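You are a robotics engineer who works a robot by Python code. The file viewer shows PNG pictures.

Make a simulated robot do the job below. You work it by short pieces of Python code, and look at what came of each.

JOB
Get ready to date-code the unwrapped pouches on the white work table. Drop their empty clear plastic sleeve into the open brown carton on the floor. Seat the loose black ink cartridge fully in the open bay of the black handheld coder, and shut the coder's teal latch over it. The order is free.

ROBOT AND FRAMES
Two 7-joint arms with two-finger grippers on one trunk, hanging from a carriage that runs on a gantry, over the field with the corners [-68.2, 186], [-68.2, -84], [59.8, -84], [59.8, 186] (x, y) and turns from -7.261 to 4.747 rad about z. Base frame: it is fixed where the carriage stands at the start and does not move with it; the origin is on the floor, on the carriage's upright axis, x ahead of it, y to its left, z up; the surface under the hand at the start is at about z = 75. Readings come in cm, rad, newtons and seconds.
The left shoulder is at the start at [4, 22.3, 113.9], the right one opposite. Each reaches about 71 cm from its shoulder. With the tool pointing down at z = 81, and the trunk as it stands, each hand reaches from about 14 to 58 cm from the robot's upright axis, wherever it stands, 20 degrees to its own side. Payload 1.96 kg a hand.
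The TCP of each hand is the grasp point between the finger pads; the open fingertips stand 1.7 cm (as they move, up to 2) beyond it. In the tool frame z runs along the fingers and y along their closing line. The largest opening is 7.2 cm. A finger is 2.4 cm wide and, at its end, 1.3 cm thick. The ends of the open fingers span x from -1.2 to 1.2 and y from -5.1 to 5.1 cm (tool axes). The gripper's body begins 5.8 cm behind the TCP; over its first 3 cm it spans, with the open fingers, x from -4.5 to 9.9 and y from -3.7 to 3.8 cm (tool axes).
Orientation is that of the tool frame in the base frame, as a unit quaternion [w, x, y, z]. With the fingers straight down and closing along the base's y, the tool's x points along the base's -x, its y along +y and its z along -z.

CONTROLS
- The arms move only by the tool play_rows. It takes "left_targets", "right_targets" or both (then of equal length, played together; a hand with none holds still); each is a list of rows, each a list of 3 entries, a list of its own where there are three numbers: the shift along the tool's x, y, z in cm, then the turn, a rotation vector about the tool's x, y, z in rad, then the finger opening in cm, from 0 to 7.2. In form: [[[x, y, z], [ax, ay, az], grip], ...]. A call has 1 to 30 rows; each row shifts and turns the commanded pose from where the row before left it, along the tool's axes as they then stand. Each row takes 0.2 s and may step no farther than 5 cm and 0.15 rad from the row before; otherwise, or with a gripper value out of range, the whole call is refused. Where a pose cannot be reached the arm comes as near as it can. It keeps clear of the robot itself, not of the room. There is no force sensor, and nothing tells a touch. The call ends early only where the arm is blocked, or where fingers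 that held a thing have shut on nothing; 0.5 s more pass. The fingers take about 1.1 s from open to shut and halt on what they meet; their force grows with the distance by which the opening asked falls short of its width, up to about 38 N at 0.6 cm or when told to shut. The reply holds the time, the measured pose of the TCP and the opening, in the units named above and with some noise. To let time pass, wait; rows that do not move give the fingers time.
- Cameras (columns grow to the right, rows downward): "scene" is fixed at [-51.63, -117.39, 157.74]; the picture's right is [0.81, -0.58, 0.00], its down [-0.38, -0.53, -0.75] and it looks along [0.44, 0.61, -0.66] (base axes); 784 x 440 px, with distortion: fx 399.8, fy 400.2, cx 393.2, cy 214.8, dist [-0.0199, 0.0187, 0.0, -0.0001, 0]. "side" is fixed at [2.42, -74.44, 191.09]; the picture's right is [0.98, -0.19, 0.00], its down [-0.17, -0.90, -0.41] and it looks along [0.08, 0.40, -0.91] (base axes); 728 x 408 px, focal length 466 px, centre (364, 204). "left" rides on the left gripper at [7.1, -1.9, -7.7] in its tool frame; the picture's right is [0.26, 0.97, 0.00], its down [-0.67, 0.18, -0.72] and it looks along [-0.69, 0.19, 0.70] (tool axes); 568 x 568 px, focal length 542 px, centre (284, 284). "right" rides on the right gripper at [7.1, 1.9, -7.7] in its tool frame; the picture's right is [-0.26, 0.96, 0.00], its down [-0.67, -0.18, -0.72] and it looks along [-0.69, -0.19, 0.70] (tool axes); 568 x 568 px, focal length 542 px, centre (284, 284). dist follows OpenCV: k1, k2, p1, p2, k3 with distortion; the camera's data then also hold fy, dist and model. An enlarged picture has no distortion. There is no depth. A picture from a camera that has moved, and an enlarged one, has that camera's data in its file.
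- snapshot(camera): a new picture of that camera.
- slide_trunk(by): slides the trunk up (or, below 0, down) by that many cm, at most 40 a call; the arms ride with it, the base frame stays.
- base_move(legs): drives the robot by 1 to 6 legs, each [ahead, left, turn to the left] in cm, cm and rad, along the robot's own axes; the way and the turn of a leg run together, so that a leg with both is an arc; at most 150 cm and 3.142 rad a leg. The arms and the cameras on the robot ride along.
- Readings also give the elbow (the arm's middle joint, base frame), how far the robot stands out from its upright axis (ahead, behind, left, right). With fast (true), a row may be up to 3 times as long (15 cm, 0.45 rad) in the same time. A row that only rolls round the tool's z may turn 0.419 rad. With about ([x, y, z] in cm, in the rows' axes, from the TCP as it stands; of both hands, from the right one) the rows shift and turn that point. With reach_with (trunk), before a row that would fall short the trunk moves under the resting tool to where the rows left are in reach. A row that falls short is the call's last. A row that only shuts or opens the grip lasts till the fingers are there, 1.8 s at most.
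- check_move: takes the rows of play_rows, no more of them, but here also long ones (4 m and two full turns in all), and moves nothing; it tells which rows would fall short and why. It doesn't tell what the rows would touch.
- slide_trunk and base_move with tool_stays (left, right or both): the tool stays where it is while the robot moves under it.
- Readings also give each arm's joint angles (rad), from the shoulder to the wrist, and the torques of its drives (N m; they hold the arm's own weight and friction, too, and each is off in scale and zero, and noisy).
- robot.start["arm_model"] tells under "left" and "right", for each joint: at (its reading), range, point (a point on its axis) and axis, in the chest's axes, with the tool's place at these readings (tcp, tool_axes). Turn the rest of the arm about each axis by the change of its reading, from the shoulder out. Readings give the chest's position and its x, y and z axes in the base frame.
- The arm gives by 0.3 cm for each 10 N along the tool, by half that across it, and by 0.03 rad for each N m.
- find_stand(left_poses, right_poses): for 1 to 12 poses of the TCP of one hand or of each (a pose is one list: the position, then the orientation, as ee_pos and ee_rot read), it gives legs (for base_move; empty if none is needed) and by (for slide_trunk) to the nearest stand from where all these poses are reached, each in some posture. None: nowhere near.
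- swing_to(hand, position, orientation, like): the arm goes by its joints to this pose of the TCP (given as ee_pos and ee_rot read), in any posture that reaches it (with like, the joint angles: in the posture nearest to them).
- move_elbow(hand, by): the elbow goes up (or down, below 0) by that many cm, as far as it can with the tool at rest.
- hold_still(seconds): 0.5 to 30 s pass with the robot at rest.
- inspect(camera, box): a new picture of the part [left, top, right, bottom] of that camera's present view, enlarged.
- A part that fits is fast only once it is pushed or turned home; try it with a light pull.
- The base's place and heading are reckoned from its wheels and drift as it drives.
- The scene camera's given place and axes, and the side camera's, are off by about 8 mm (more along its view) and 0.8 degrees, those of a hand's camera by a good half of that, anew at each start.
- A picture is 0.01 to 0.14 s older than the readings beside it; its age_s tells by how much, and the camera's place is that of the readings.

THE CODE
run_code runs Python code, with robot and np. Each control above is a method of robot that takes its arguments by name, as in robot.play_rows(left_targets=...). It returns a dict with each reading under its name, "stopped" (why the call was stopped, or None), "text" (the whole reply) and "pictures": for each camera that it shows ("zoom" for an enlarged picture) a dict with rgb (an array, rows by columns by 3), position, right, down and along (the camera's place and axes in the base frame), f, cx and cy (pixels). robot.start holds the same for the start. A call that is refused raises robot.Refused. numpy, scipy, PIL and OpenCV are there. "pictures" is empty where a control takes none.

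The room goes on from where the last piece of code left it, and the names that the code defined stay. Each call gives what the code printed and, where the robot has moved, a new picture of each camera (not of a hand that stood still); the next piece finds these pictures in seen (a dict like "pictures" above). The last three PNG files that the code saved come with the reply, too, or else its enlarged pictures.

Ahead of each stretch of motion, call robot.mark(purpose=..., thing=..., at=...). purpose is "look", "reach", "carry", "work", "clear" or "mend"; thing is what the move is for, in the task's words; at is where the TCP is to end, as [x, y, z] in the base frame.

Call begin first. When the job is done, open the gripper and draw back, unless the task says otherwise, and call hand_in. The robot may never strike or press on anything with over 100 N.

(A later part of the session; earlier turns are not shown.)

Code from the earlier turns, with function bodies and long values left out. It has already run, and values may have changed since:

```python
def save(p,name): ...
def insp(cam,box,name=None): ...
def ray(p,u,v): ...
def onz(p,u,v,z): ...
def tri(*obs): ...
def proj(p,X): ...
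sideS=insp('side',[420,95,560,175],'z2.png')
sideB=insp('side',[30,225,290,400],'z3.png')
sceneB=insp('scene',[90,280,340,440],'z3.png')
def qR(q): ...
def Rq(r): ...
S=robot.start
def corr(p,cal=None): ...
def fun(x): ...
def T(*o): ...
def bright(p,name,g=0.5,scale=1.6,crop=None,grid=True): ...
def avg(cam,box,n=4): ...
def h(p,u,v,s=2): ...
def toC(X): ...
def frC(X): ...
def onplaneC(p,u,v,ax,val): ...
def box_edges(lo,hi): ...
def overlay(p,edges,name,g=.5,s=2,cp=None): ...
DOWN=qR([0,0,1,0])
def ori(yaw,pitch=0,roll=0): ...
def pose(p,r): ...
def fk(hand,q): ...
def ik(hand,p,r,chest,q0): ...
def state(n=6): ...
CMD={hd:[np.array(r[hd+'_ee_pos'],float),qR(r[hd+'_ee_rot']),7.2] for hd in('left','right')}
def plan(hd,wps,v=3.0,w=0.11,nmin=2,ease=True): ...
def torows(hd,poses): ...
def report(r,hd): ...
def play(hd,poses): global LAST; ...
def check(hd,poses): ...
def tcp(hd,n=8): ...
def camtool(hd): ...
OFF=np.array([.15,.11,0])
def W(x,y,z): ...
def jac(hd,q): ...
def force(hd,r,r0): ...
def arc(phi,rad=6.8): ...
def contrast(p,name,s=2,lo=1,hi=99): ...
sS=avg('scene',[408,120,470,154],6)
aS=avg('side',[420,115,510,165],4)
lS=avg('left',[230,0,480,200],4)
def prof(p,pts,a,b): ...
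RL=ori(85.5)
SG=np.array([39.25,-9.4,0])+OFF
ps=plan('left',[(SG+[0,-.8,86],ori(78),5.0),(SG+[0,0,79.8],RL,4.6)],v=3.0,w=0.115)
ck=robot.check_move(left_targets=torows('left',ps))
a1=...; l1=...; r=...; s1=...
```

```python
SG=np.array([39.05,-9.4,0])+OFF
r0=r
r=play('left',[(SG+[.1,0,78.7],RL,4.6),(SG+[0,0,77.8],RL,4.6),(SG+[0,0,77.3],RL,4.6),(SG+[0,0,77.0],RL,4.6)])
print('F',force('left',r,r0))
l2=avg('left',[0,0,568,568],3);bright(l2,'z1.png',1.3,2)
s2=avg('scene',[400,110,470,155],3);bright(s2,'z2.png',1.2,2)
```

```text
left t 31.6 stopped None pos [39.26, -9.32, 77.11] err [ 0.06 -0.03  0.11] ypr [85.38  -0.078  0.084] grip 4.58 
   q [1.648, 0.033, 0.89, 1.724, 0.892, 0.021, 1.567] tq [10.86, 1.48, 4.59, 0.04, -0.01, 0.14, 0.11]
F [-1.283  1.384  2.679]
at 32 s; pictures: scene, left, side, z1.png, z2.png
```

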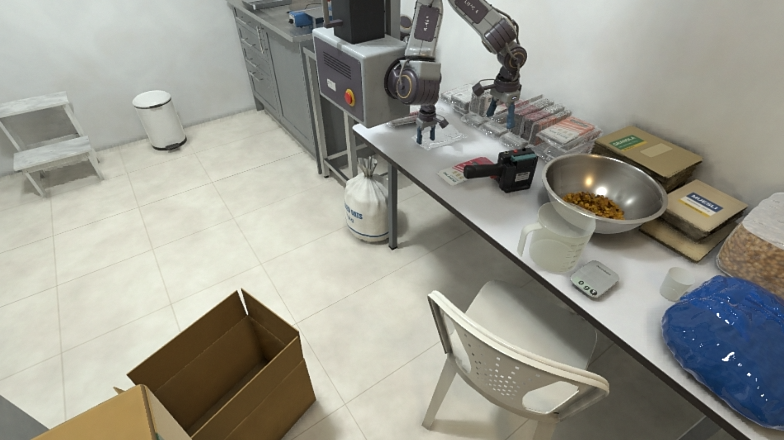

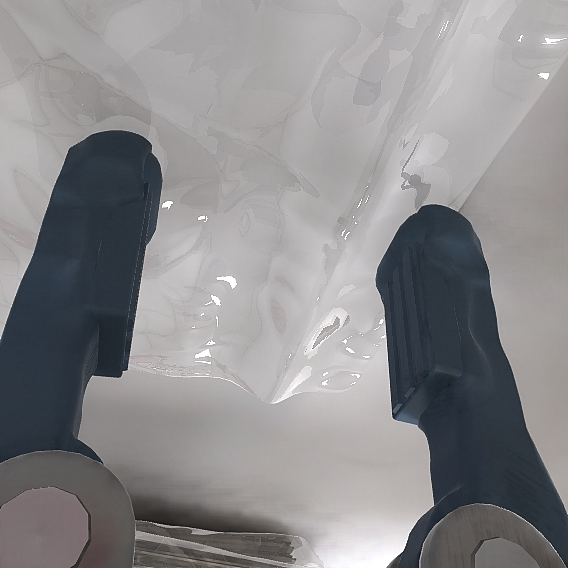

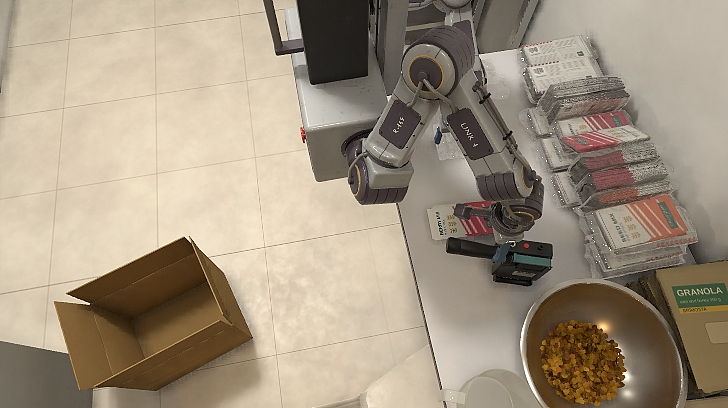

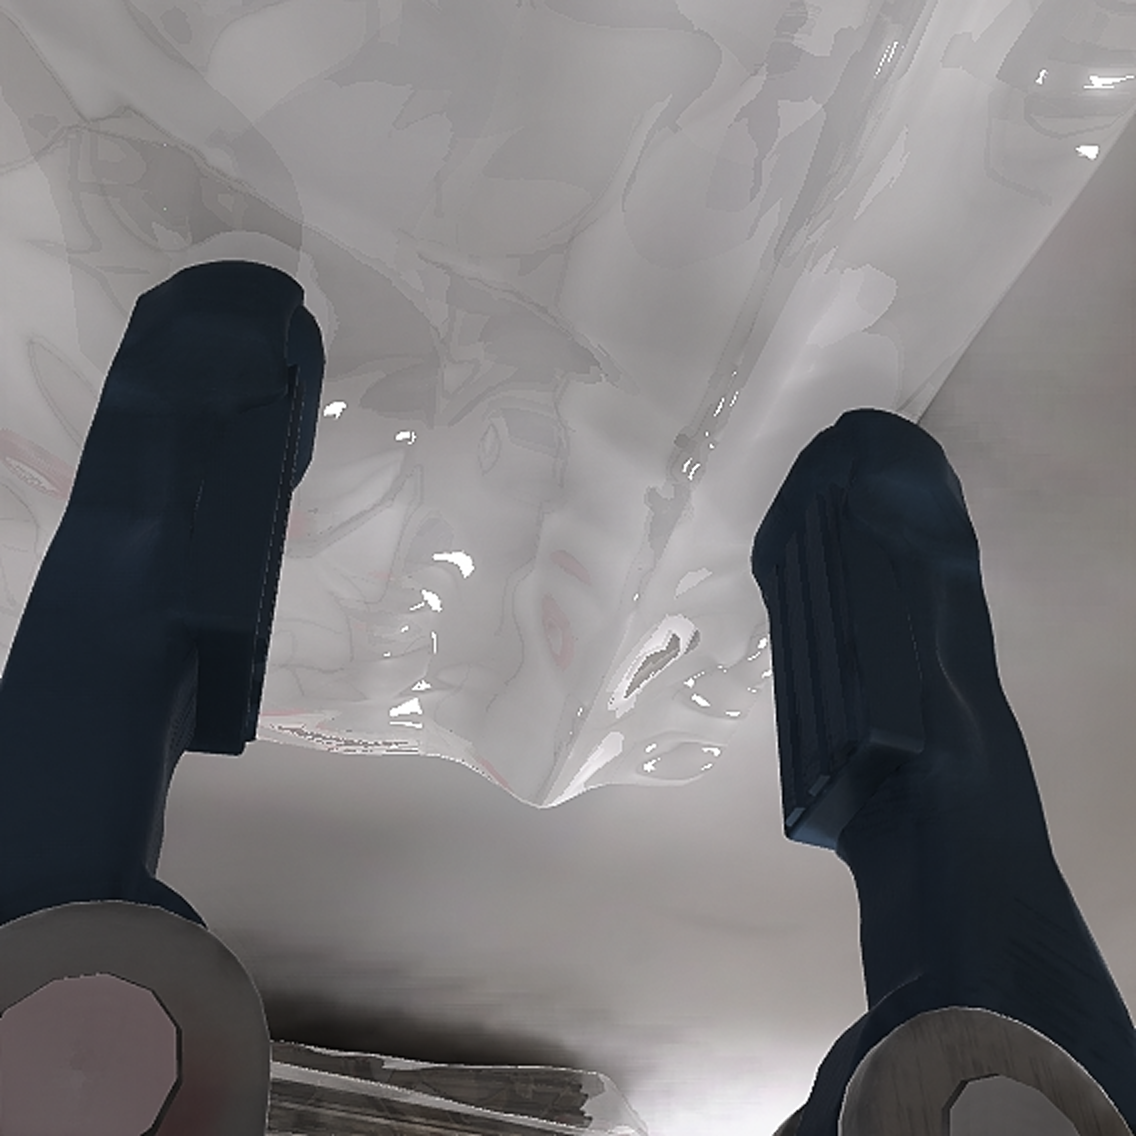

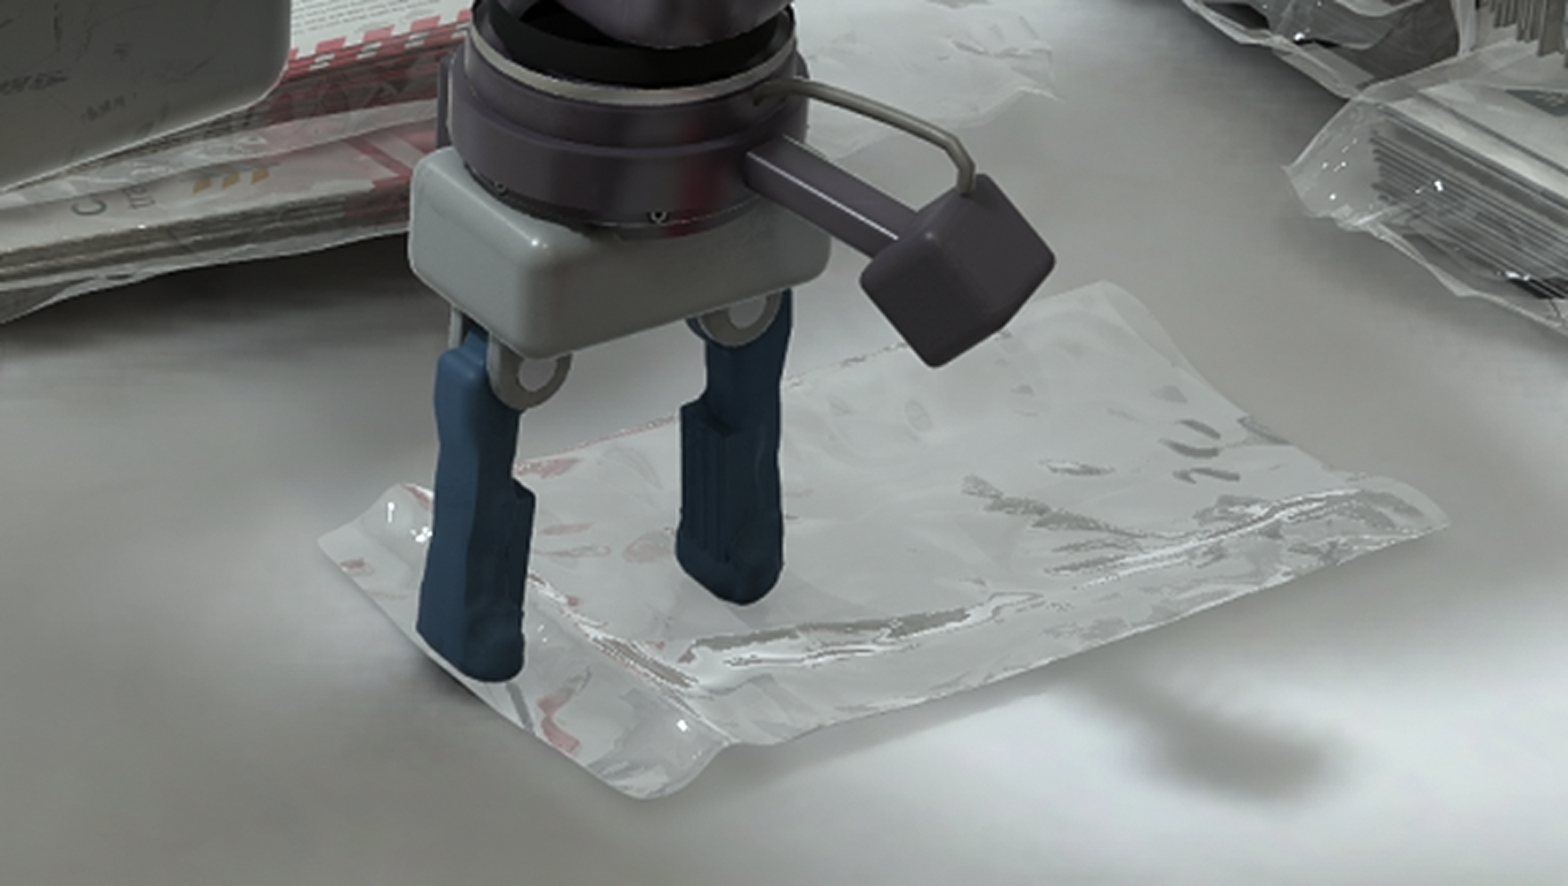

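```python
r0=r
r=play('left',[(SG+[0,0,76.82],RL,4.6),(SG+[0,0,76.78],RL,0),(SG+[0,0,76.73],RL,0),(SG+[0,0,76.68],RL,0),(SG+[0,0,76.62],RL,0),(SG+[0,0,76.62],RL,0)])
print('F',force('left',r,r0))
l3=avg('left',[0,0,568,568],3);bright(l3,'z1.png',1.3,2)
s3=avg('scene',[400,110,470,155],3);bright(s3,'z2.png',1.2,2)
```

```text
left t 34.8 stopped None pos [39.31, -9.24, 76.93] err [0.11 0.05 0.31] ypr [85.542  0.078 -0.084] grip 0.17 
   q [1.642, 0.033, 0.888, 1.723, 0.885, 0.028, 1.571] tq [9.47, 1.69, 3.61, 0.14, 0.11, 0.06, 0.12]
F [-0.16   0.572 -4.655]
at 35 s; pictures: scene, left, side, z1.png, z2.png
```

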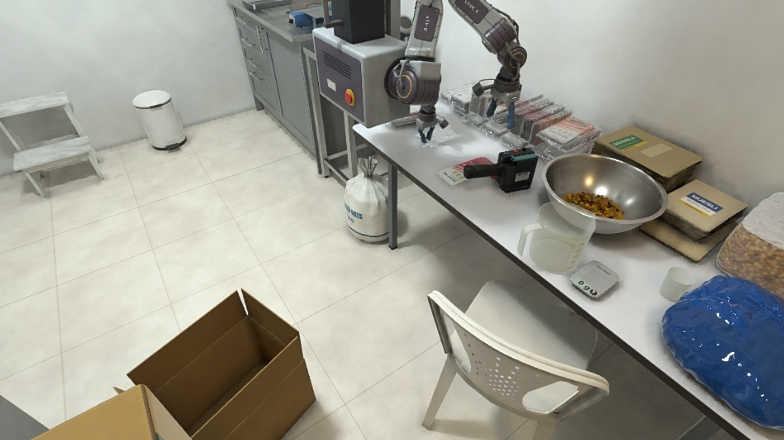

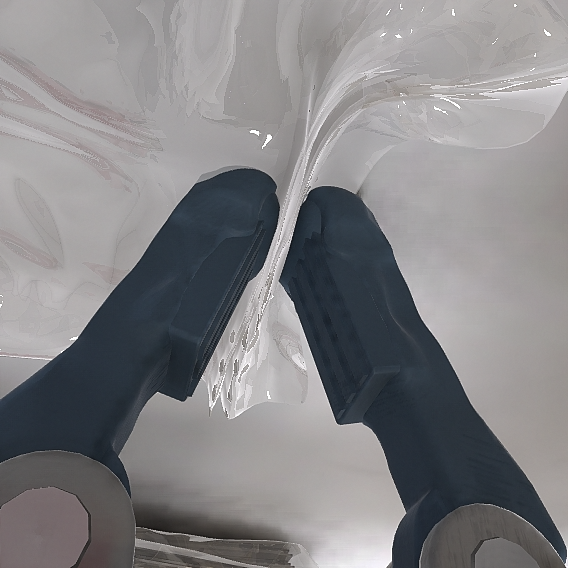

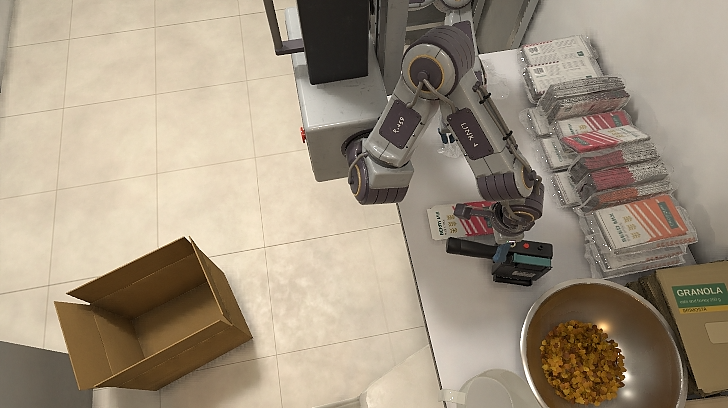

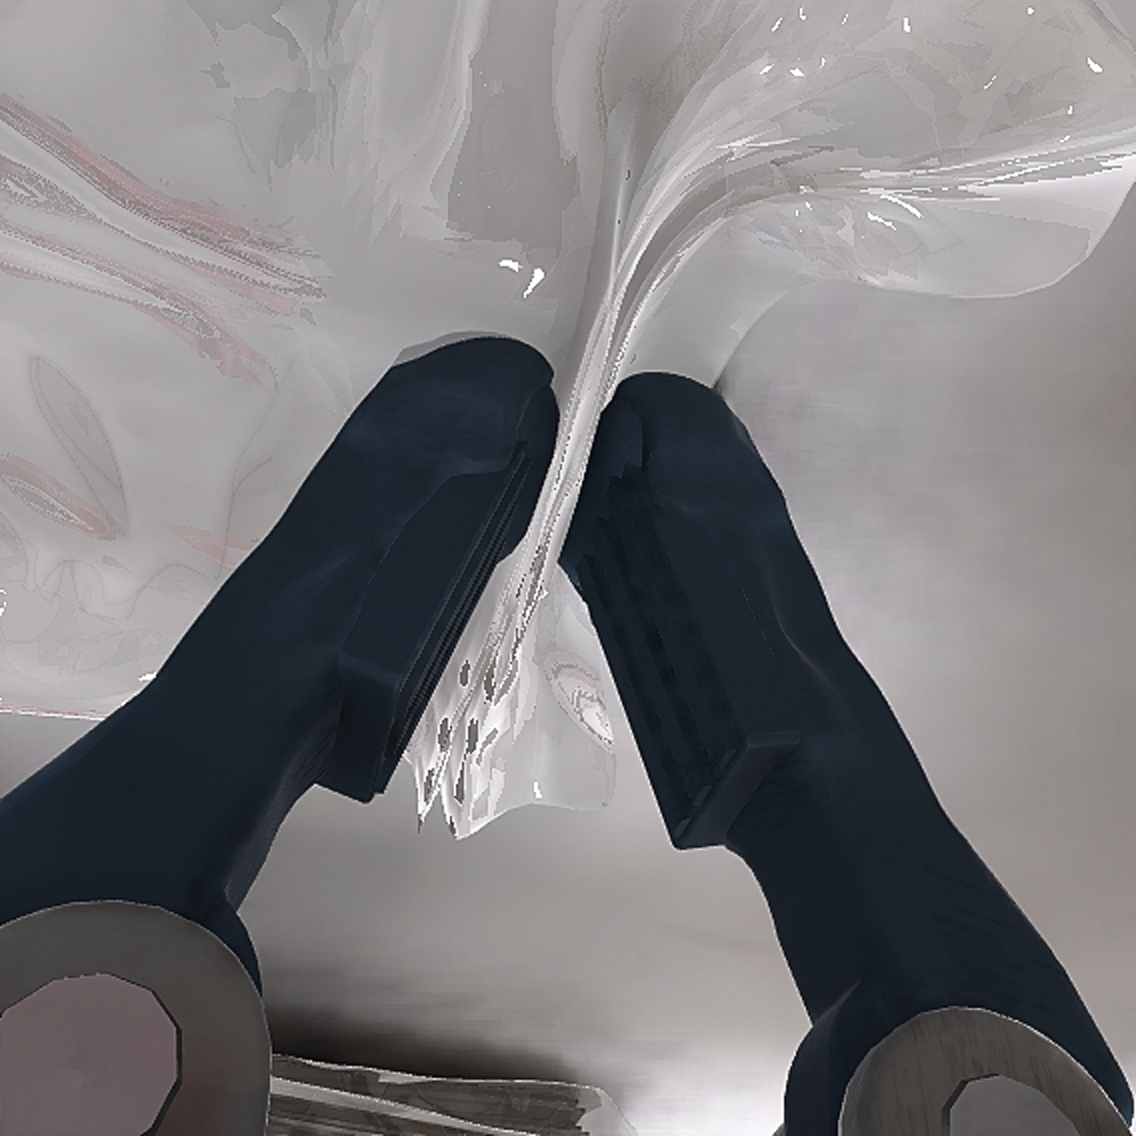

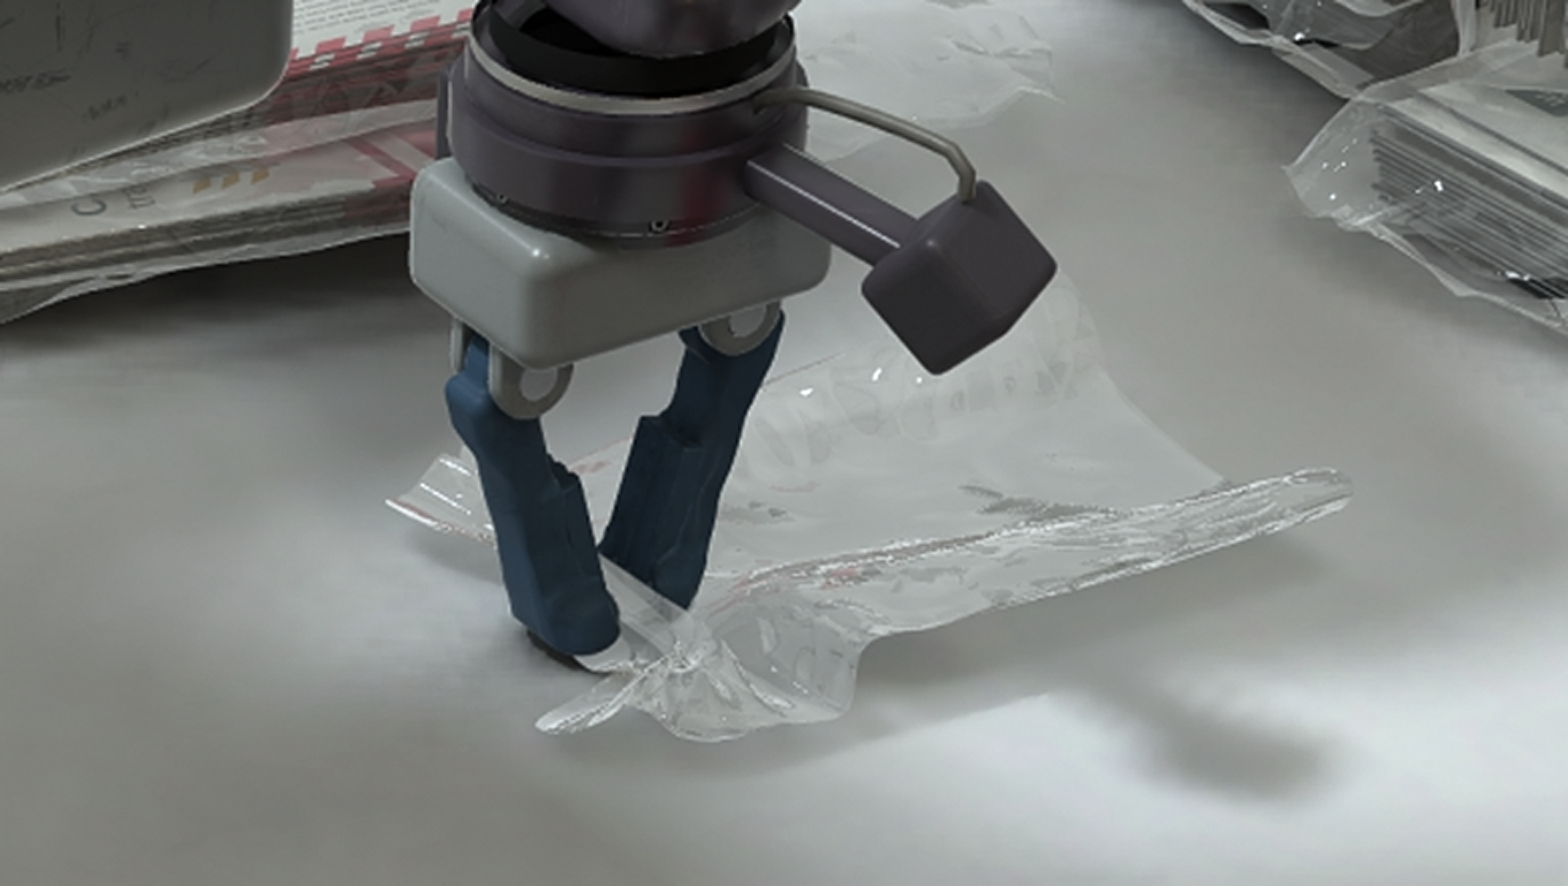

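```python
Ss=corr(S['pictures']['side']);Sc=corr(S['pictures']['scene'])
for z in(60,75,85,95,105):
    print(z,'side',[onz(corr(sideB),*uv,z)[:2].round(1) for uv in[(0,271),(150,299),(207,383),(206,408)]],'scene',[onz(Sc,*uv,z)[:2].round(1) for uv in[(0,396),(47,430),(143,385),(35,438),(190,438)]])
print('rim',T((sideB,533,234),(sceneB,637,216)),onz(corr(sceneB),483,97,31.5),onz(corr(sideB),203,186,31.5),onz(corr(sideB),256,375,31.5))
print('chair',onz(Sc,432,293,80),onz(Sc,607,385,80),onz(Sc,427,427,0))
for pp,yw in[((-60,-28,60),0),((-56,-31,60),-40)]:
    print(robot.find_stand(left_poses=[pose(pp,ori(yw))])['text'])
w1=avg('scene',[0,280,340,440],1);bright(w1,'z1.png',.8,1.5)
```

```text
60 side [array([-90.7, -39.8]), array([-73.3, -46.3]), array([-66.4, -56.7]), array([-66.4, -59.4])] scene [array([-105.2,  -24.5]), array([-96.2, -40.6]), array([-76.3, -41.8]), array([-98.4, -41.1]), array([-69.7, -61.5])]
75 side [array([-80. , -43.8]), array([-64.6, -49.5]), array([-58.5, -58.8]), array([-58.5, -61.1])] scene [array([-97. , -38.8]), array([-89.3, -52.4]), array([-72.5, -53.4]), array([-91.2, -52.8]), array([-66.9, -70.1])]
85 side [array([-72.9, -46.4]), array([-58.8, -51.6]), array([-53.3, -60.1]), array([-53.3, -62.2])] scene [array([-91.5, -48.3]), array([-84.8, -60.3]), array([-70. , -61.2]), array([-86.4, -60.7]), array([-65.1, -75.9])]
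95 side [array([-65.8, -49. ]), array([-53.1, -53.8]), array([-48. , -61.5]), array([-48. , -63.4])] scene [array([-86. , -57.8]), array([-80.2, -68.2]), array([-67.5, -68.9]), array([-81.7, -68.5]), array([-63.3, -81.6])]
105 side [array([-58.7, -51.7]), array([-47.3, -55.9]), array([-42.8, -62.8]), array([-42.8, -64.5])] scene [array([-80.6, -67.4]), array([-75.7, -76.1]), array([-65. , -76.7]), array([-76.9, -76.3]), array([-61.4, -87.3])]
rim (array([-36.318, -41.   ,  31.349]), array([0.128, 0.128])) [-46.035 -12.849  31.5  ] [-83.162 -25.255  31.5  ] [-74.842 -53.083  31.5  ]
chair [ -9.276 -72.594  80.   ] [   4.784 -110.565   80.   ] [ -6.76  -74.148   0.   ]
legs: [[-37.5, -22.5, 0.0]]
by: -20.0
legs: [[-30.0, -30.0, 0.0]]
by: -20.0
at 35 s; pictures: scene, side, z1.png
```

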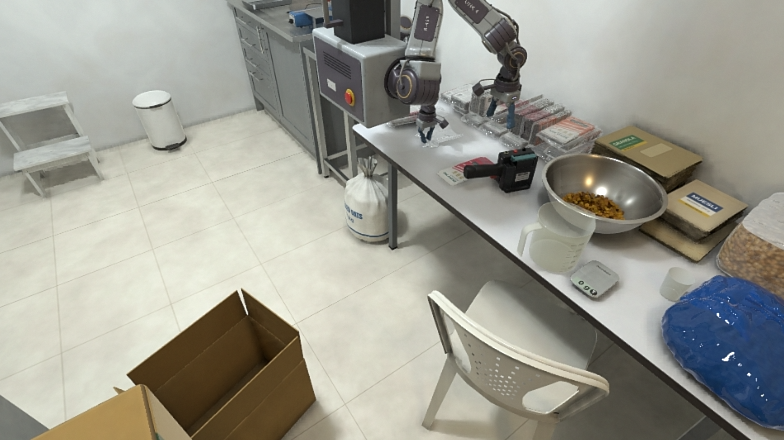

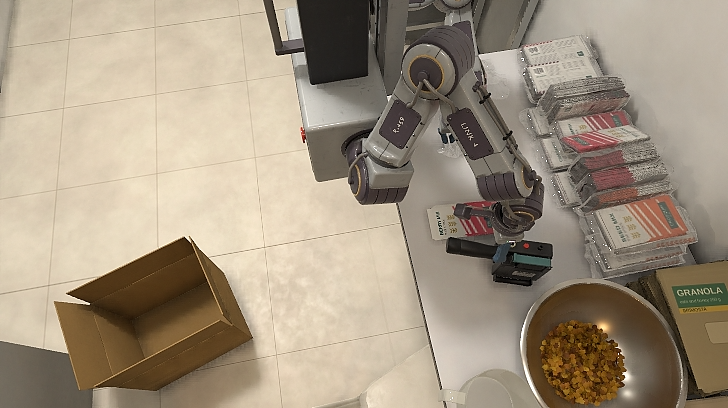

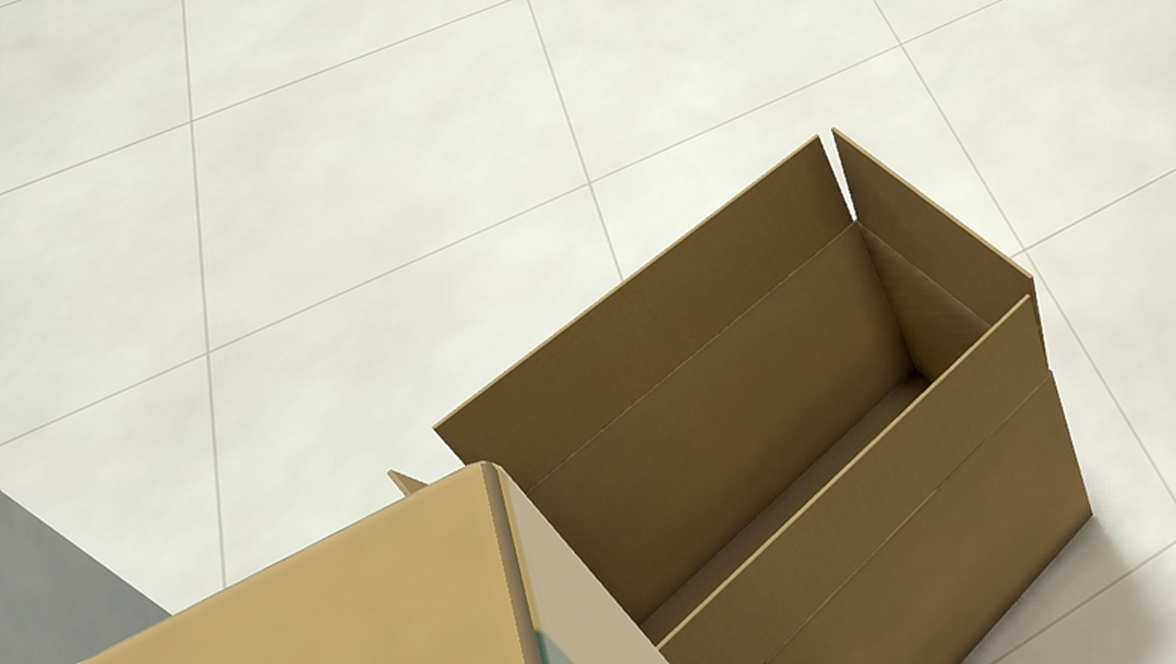

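```python
robot.mark(purpose='carry',thing='empty clear plastic sleeve',at=[-59,-29,46])
ps=plan('left',[(SG+[0,0,82],None,0),(SG+[-1.0,0,96],None,0)],v=2.6)
r=play('left',ps)
l4=avg('left',[0,0,568,568],2);bright(l4,'z1.png',1.3,1.5)
s4=avg('scene',[380,70,500,160],2);bright(s4,'z2.png',1.2,2)
print(r['robot x, y, heading'],r['chest position'],r['chest axes'],r['stands out'],r['trunk travel left (down, up)'])
```

```text
left t 37.4 stopped None pos [38.16, -9.25, 96.39] err [-0.04  0.04  0.39] ypr [85.542 -0.006 -0.162] grip 0.17 
   q [2.138, 0.206, 1.23, 2.047, 1.124, -0.393, 1.751] tq [10.18, 2.45, 4.81, -2.46, 0.09, 0.09, 0.05]
[8.11, -14.39, 0.005] [8.14, -14.67, 113.73] [[1.0, 0.0084, 0.0], [-0.0084, 1.0, 0.0], [0.0, 0.0, 1.0]] [34.2, 9.4, 31.5, 39.5] [-46.2, 37.8]
at 39 s; pictures: scene, left, side, z1.png, z2.png
```

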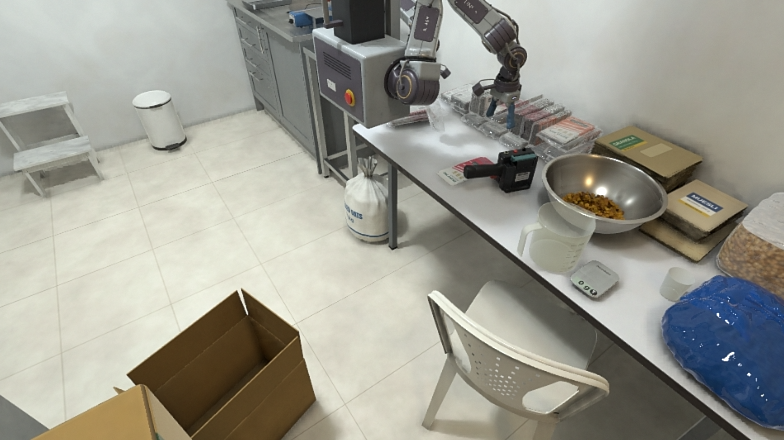

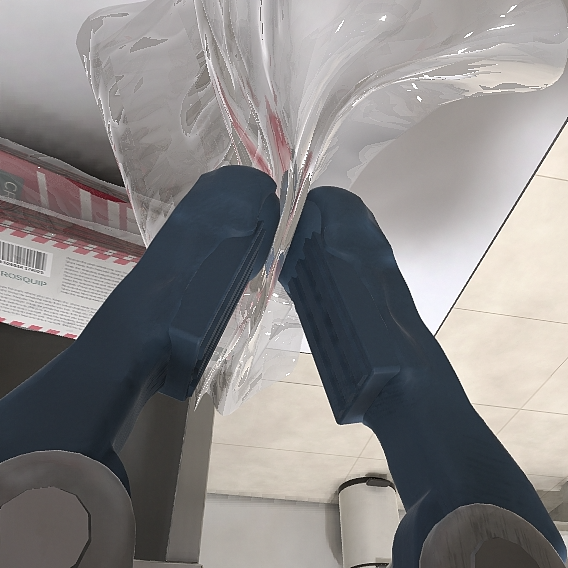

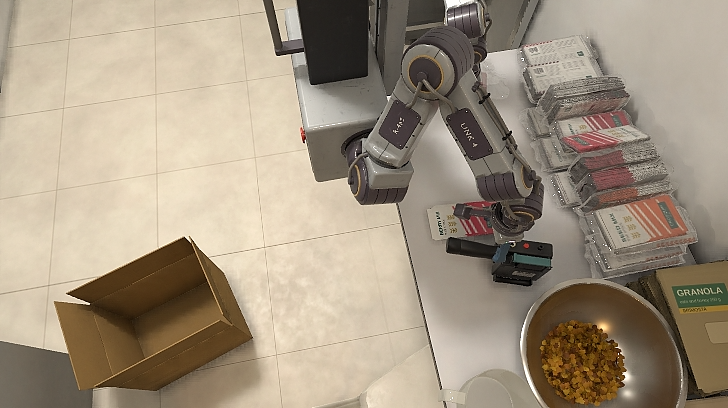

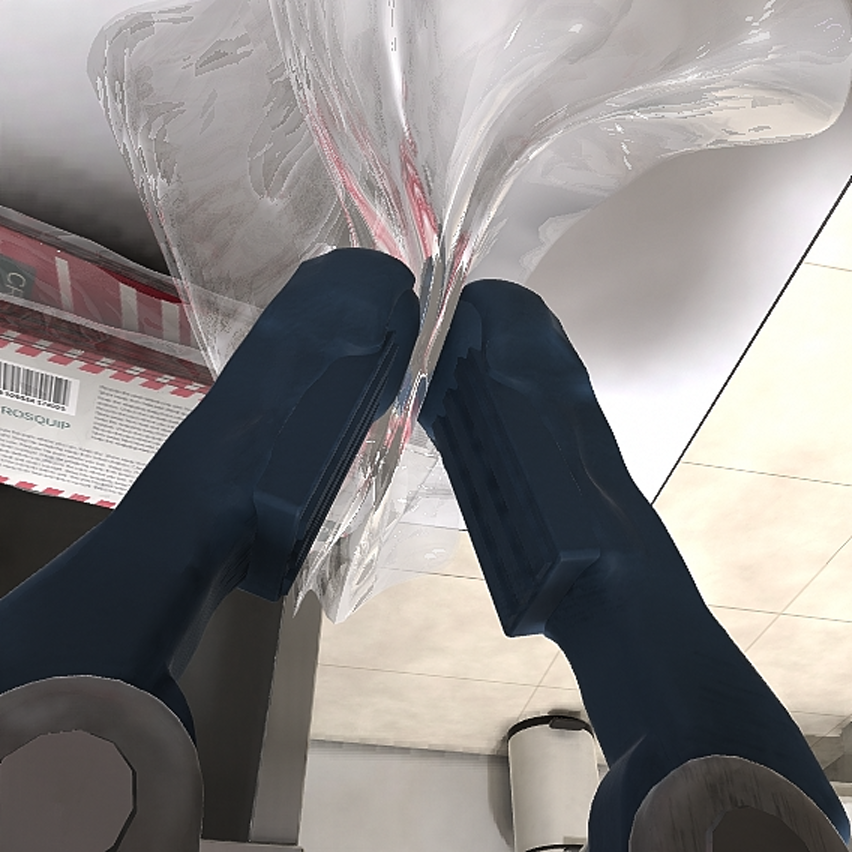

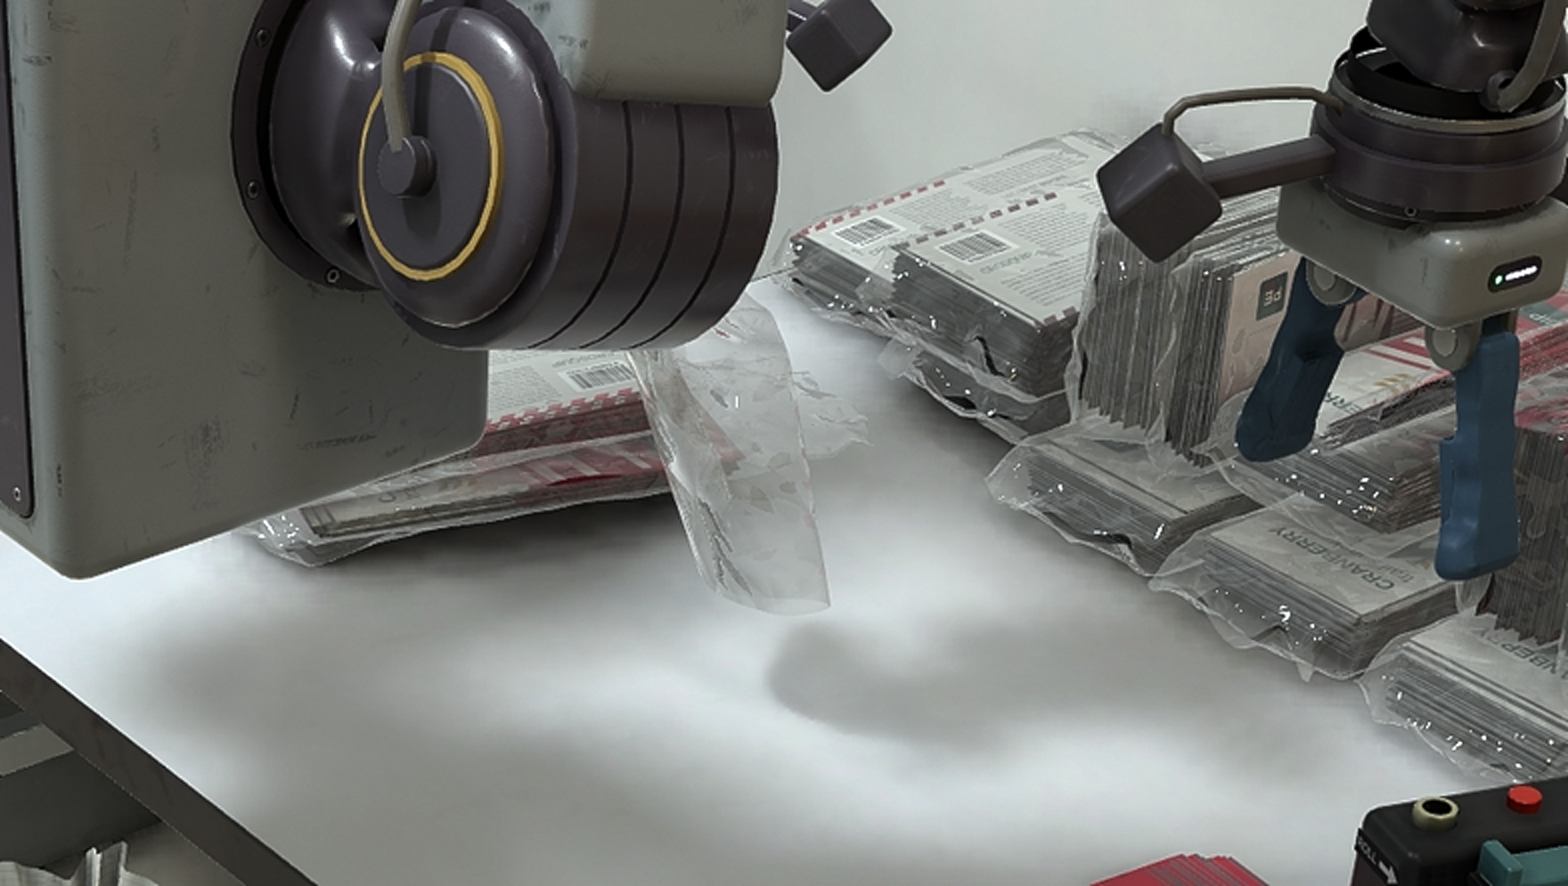

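```python
def rot2(a): return np.array([[np.cos(a),-np.sin(a)],[np.sin(a),np.cos(a)]])
def Vm(t): return np.eye(2) if abs(t)<1e-9 else np.array([[np.sin(t),-(1-np.cos(t))],[1-np.cos(t),np.sin(t)]])/t
b0=np.array([8.14,-14.5]);h0=.0084
relL=rot2(-h0)@(np.array(r['left_ee_pos'][:2])-b0);relR=rot2(-h0)@(np.array(r['right_ee_pos'][:2])-b0)
print('sleeve corner',T(h(s4,828,606),(l4,88/1.5,58/1.5)))
for y in(-6,-9,-12,-15):
    o,d=ray(corr(s4),828/2,606/2);print(o+d*(y-o[1])/d[1])
CC=np.array([-60,-33.])
for thd in(-95,-105):
    t=np.radians(thd);b1=CC-rot2(h0+t)@(relL+[3.5,0])
    leg=np.linalg.solve(Vm(t),rot2(-h0)@(b1-b0));print(thd,b1,leg)
    for s in np.linspace(0,1,11):
        b=b0+rot2(h0)@Vm(t*s)@leg*s;Rm=rot2(h0+t*s)
        print('  ',round(s,1),'base',b.round(0),'L',(b+Rm@relL).round(0),'tail',(b+Rm@(relL+[9,-5])).round(0),'R',(b+Rm@relR).round(0))
```

```text
sleeve corner (array([50.306, -4.786, 74.634]), array([2.194, 2.194]))
[52.155 -6.    74.152]
[49.36  -9.    76.399]
[ 46.565 -12.     78.646]
[ 43.77  -15.     80.893]
-95 [-62.338   0.852] [-66.658 -46.207]
   0.0 base [  8. -14.] L [38. -9.] tail [ 47. -14.] R [ 34. -49.]
   0.1 base [  1. -19.] L [ 32. -18.] tail [ 40. -25.] R [ 21. -56.]
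   0.2 base [ -6. -22.] L [ 24. -26.] tail [ 31. -34.] R [  7. -62.]
   0.3 base [-14. -23.] L [ 15. -33.] tail [ 20. -41.] R [ -8. -65.]
   0.4 base [-22. -23.] L [  4. -38.] tail [  9. -47.] R [-23. -66.]
   0.5 base [-30. -22.] L [ -6. -41.] tail [ -4. -51.] R [-38. -64.]
   0.6 base [-38. -20.] L [-17. -42.] tail [-17. -53.] R [-53. -60.]
   0.7 base [-45. -16.] L [-29. -42.] tail [-30. -52.] R [-66. -54.]
   0.8 base [-52. -12.] L [-40. -39.] tail [-42. -49.] R [-79. -45.]
   0.9 base [-58.  -6.] L [-50. -35.] tail [-54. -45.] R [-90. -34.]
   1.0 base [-62.   1.] L [-60. -30.] tail [-65. -38.] R [-99. -22.]
-105 [-56.424   0.744] [-59.768 -47.941]
   0.0 base [  8. -14.] L [38. -9.] tail [ 47. -14.] R [ 34. -49.]
   0.1 base [  2. -19.] L [ 32. -19.] tail [ 40. -26.] R [ 21. -57.]
   0.2 base [ -5. -22.] L [ 25. -28.] tail [ 31. -36.] R [  7. -63.]
   0.3 base [-13. -24.] L [ 16. -35.] tail [ 21. -44.] R [ -9. -66.]
   0.4 base [-20. -24.] L [  5. -40.] tail [  9. -50.] R [-24. -66.]
   0.5 base [-28. -23.] L [ -5. -43.] tail [ -4. -54.] R [-39. -64.]
   0.6 base [-35. -20.] L [-17. -45.] tail [-17. -55.] R [-54. -59.]
   0.7 base [-42. -17.] L [-28. -44.] tail [-30. -54.] R [-67. -51.]
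   0.8 base [-48. -12.] L [-39. -41.] tail [-43. -51.] R [-79. -41.]
   0.9 base [-53.  -6.] L [-50. -36.] tail [-55. -45.] R [-89. -29.]
   1.0 base [-56.   1.] L [-59. -30.] tail [-66. -37.] R [-96. -15.]
at 39 s; pictures: none, as the robot has not moved
```

```python
robot.mark(purpose='carry',thing='empty clear plastic sleeve',at=[-59,-29.5,46])
leg1=np.array([-22.,-2.]);t1=-0.28
r=robot.base_move(legs=[[float(leg1[0]),float(leg1[1]),t1]])
pred=b0+rot2(h0)@Vm(t1)@leg1; lin=b0+rot2(h0)@leg1
b=np.array(r['chest position'][:2]);hh=np.arctan2(r['chest axes'][0][1],r['chest axes'][0][0])
print(r['stopped'],b,hh,pred,lin,r['left_gripper_width'])
if not r['stopped'] and np.linalg.norm(b-pred)<np.linalg.norm(b-lin) and r['left_gripper_width']>0.08:
    hf=np.radians(-105);t2=hf-hh;b1=CC-rot2(hf)@(relL+[3.5,0])
    leg2=np.linalg.solve(Vm(t2),rot2(-hh)@(b1-b));print(leg2,t2)
    dmin=1e9
    for s in np.linspace(0,1,11):
        bb=b+rot2(hh)@Vm(t2*s)@leg2*s;Rm=rot2(hh+t2*s);Rr=bb+Rm@relR
        dmin=min(dmin,np.linalg.norm(Rr-[-98,-37.3]),np.linalg.norm(Rr-[-66,-68]))
    print('clearance',dmin)
    if dmin>13:
        r=robot.base_move(legs=[[float(leg2[0]),float(leg2[1]),float(t2)]])
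print(r['text'])
```

```text
stopped in leg 1: the robot was blocked; the commanded pose is now the measured one [-11.02 -13.92] -0.23937614116281983 [-13.86  -13.599] [-13.842 -16.685] 0.17
time_s: 42.2
left_ee_pos: [19.85, -16.22, 96.31]
left_ee_rot: [0.009, -0.586, 0.81, -0.006]
left_gripper_width: 0.17
left_joint angles: [2.143, 0.202, 1.223, 2.04, 1.129, -0.382, 1.749]
left_joint torques: [9.89, 3.02, 4.86, -2.32, 0.09, 0.2, 0.08]
left_elbow: [20.69, 4.24, 127.27]
right_ee_pos: [5.57, -53.17, 103.74]
right_ee_rot: [0.0, 0.167, 0.986, 0.0]
right_gripper_width: 7.18
right_joint angles: [2.868, -0.257, -0.812, 2.351, -0.503, -0.714, -0.332]
right_joint torques: [6.16, -1.82, -1.53, -3.64, 0.01, -0.04, 0.05]
right_elbow: [-2.74, -34.11, 138.37]
trunk travel left (down, up): [-46.2, 37.8]
robot x, y, heading: [-10.89, -13.84, -0.235]
stands out: [34.5, 9.4, 31.5, 39.5]
chest position: [-11.02, -13.92, 113.85]
chest axes: [[0.9715, -0.2371, 0.0], [0.2371, 0.9715, 0.0], [0.0, 0.0, 1.0]]
stopped in leg 1: the robot was blocked; the commanded pose is now the measured one
at 43 s; pictures: scene, right, left, side
```

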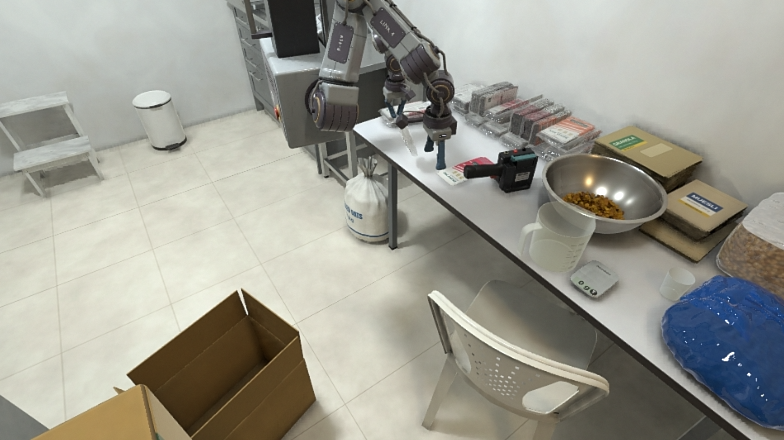

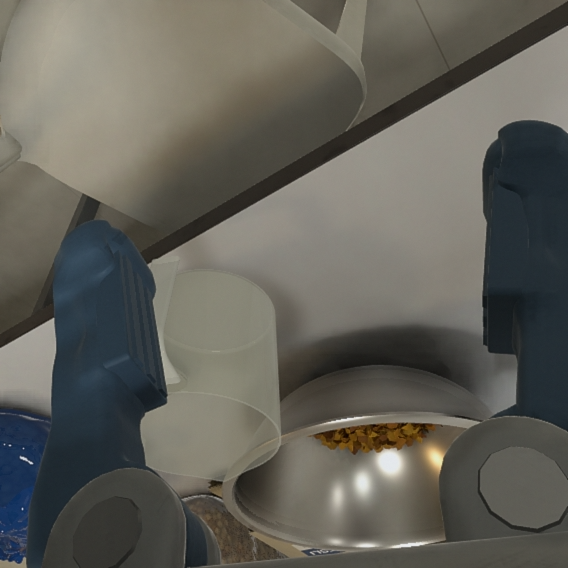

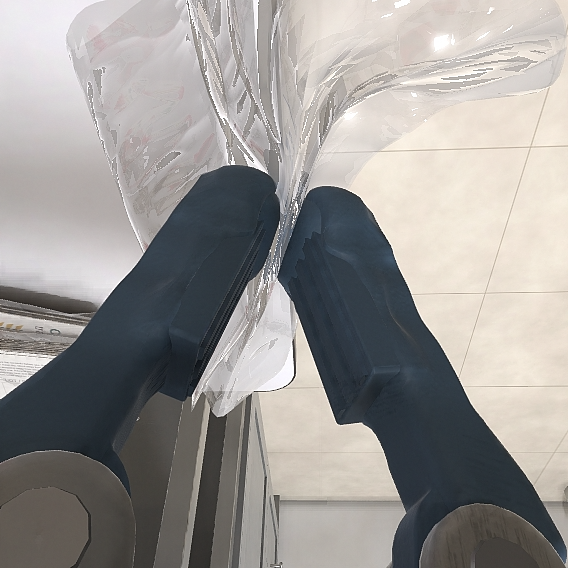

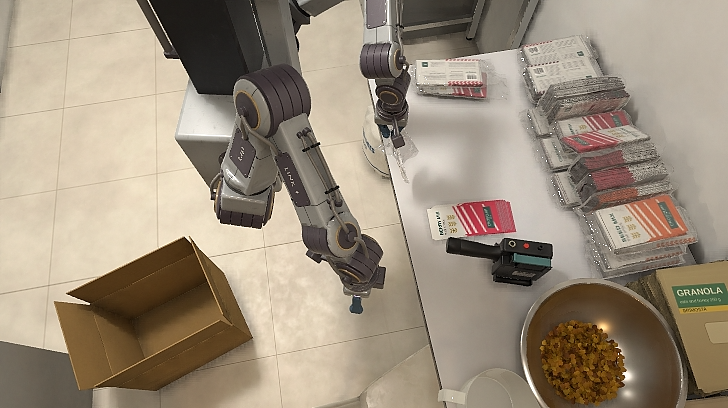

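```python
s5=avg('scene',[230,0,510,200],2);bright(s5,'z1.png',.9,2)
a5=avg('side',[330,60,470,210],2);bright(a5,'z2.png',1.1,2)
s6=avg('scene',[360,80,460,175],2);bright(s6,'z3.png',1.2,2)
```

```text
at 52 s; pictures: z1.png, z2.png, z3.png
```

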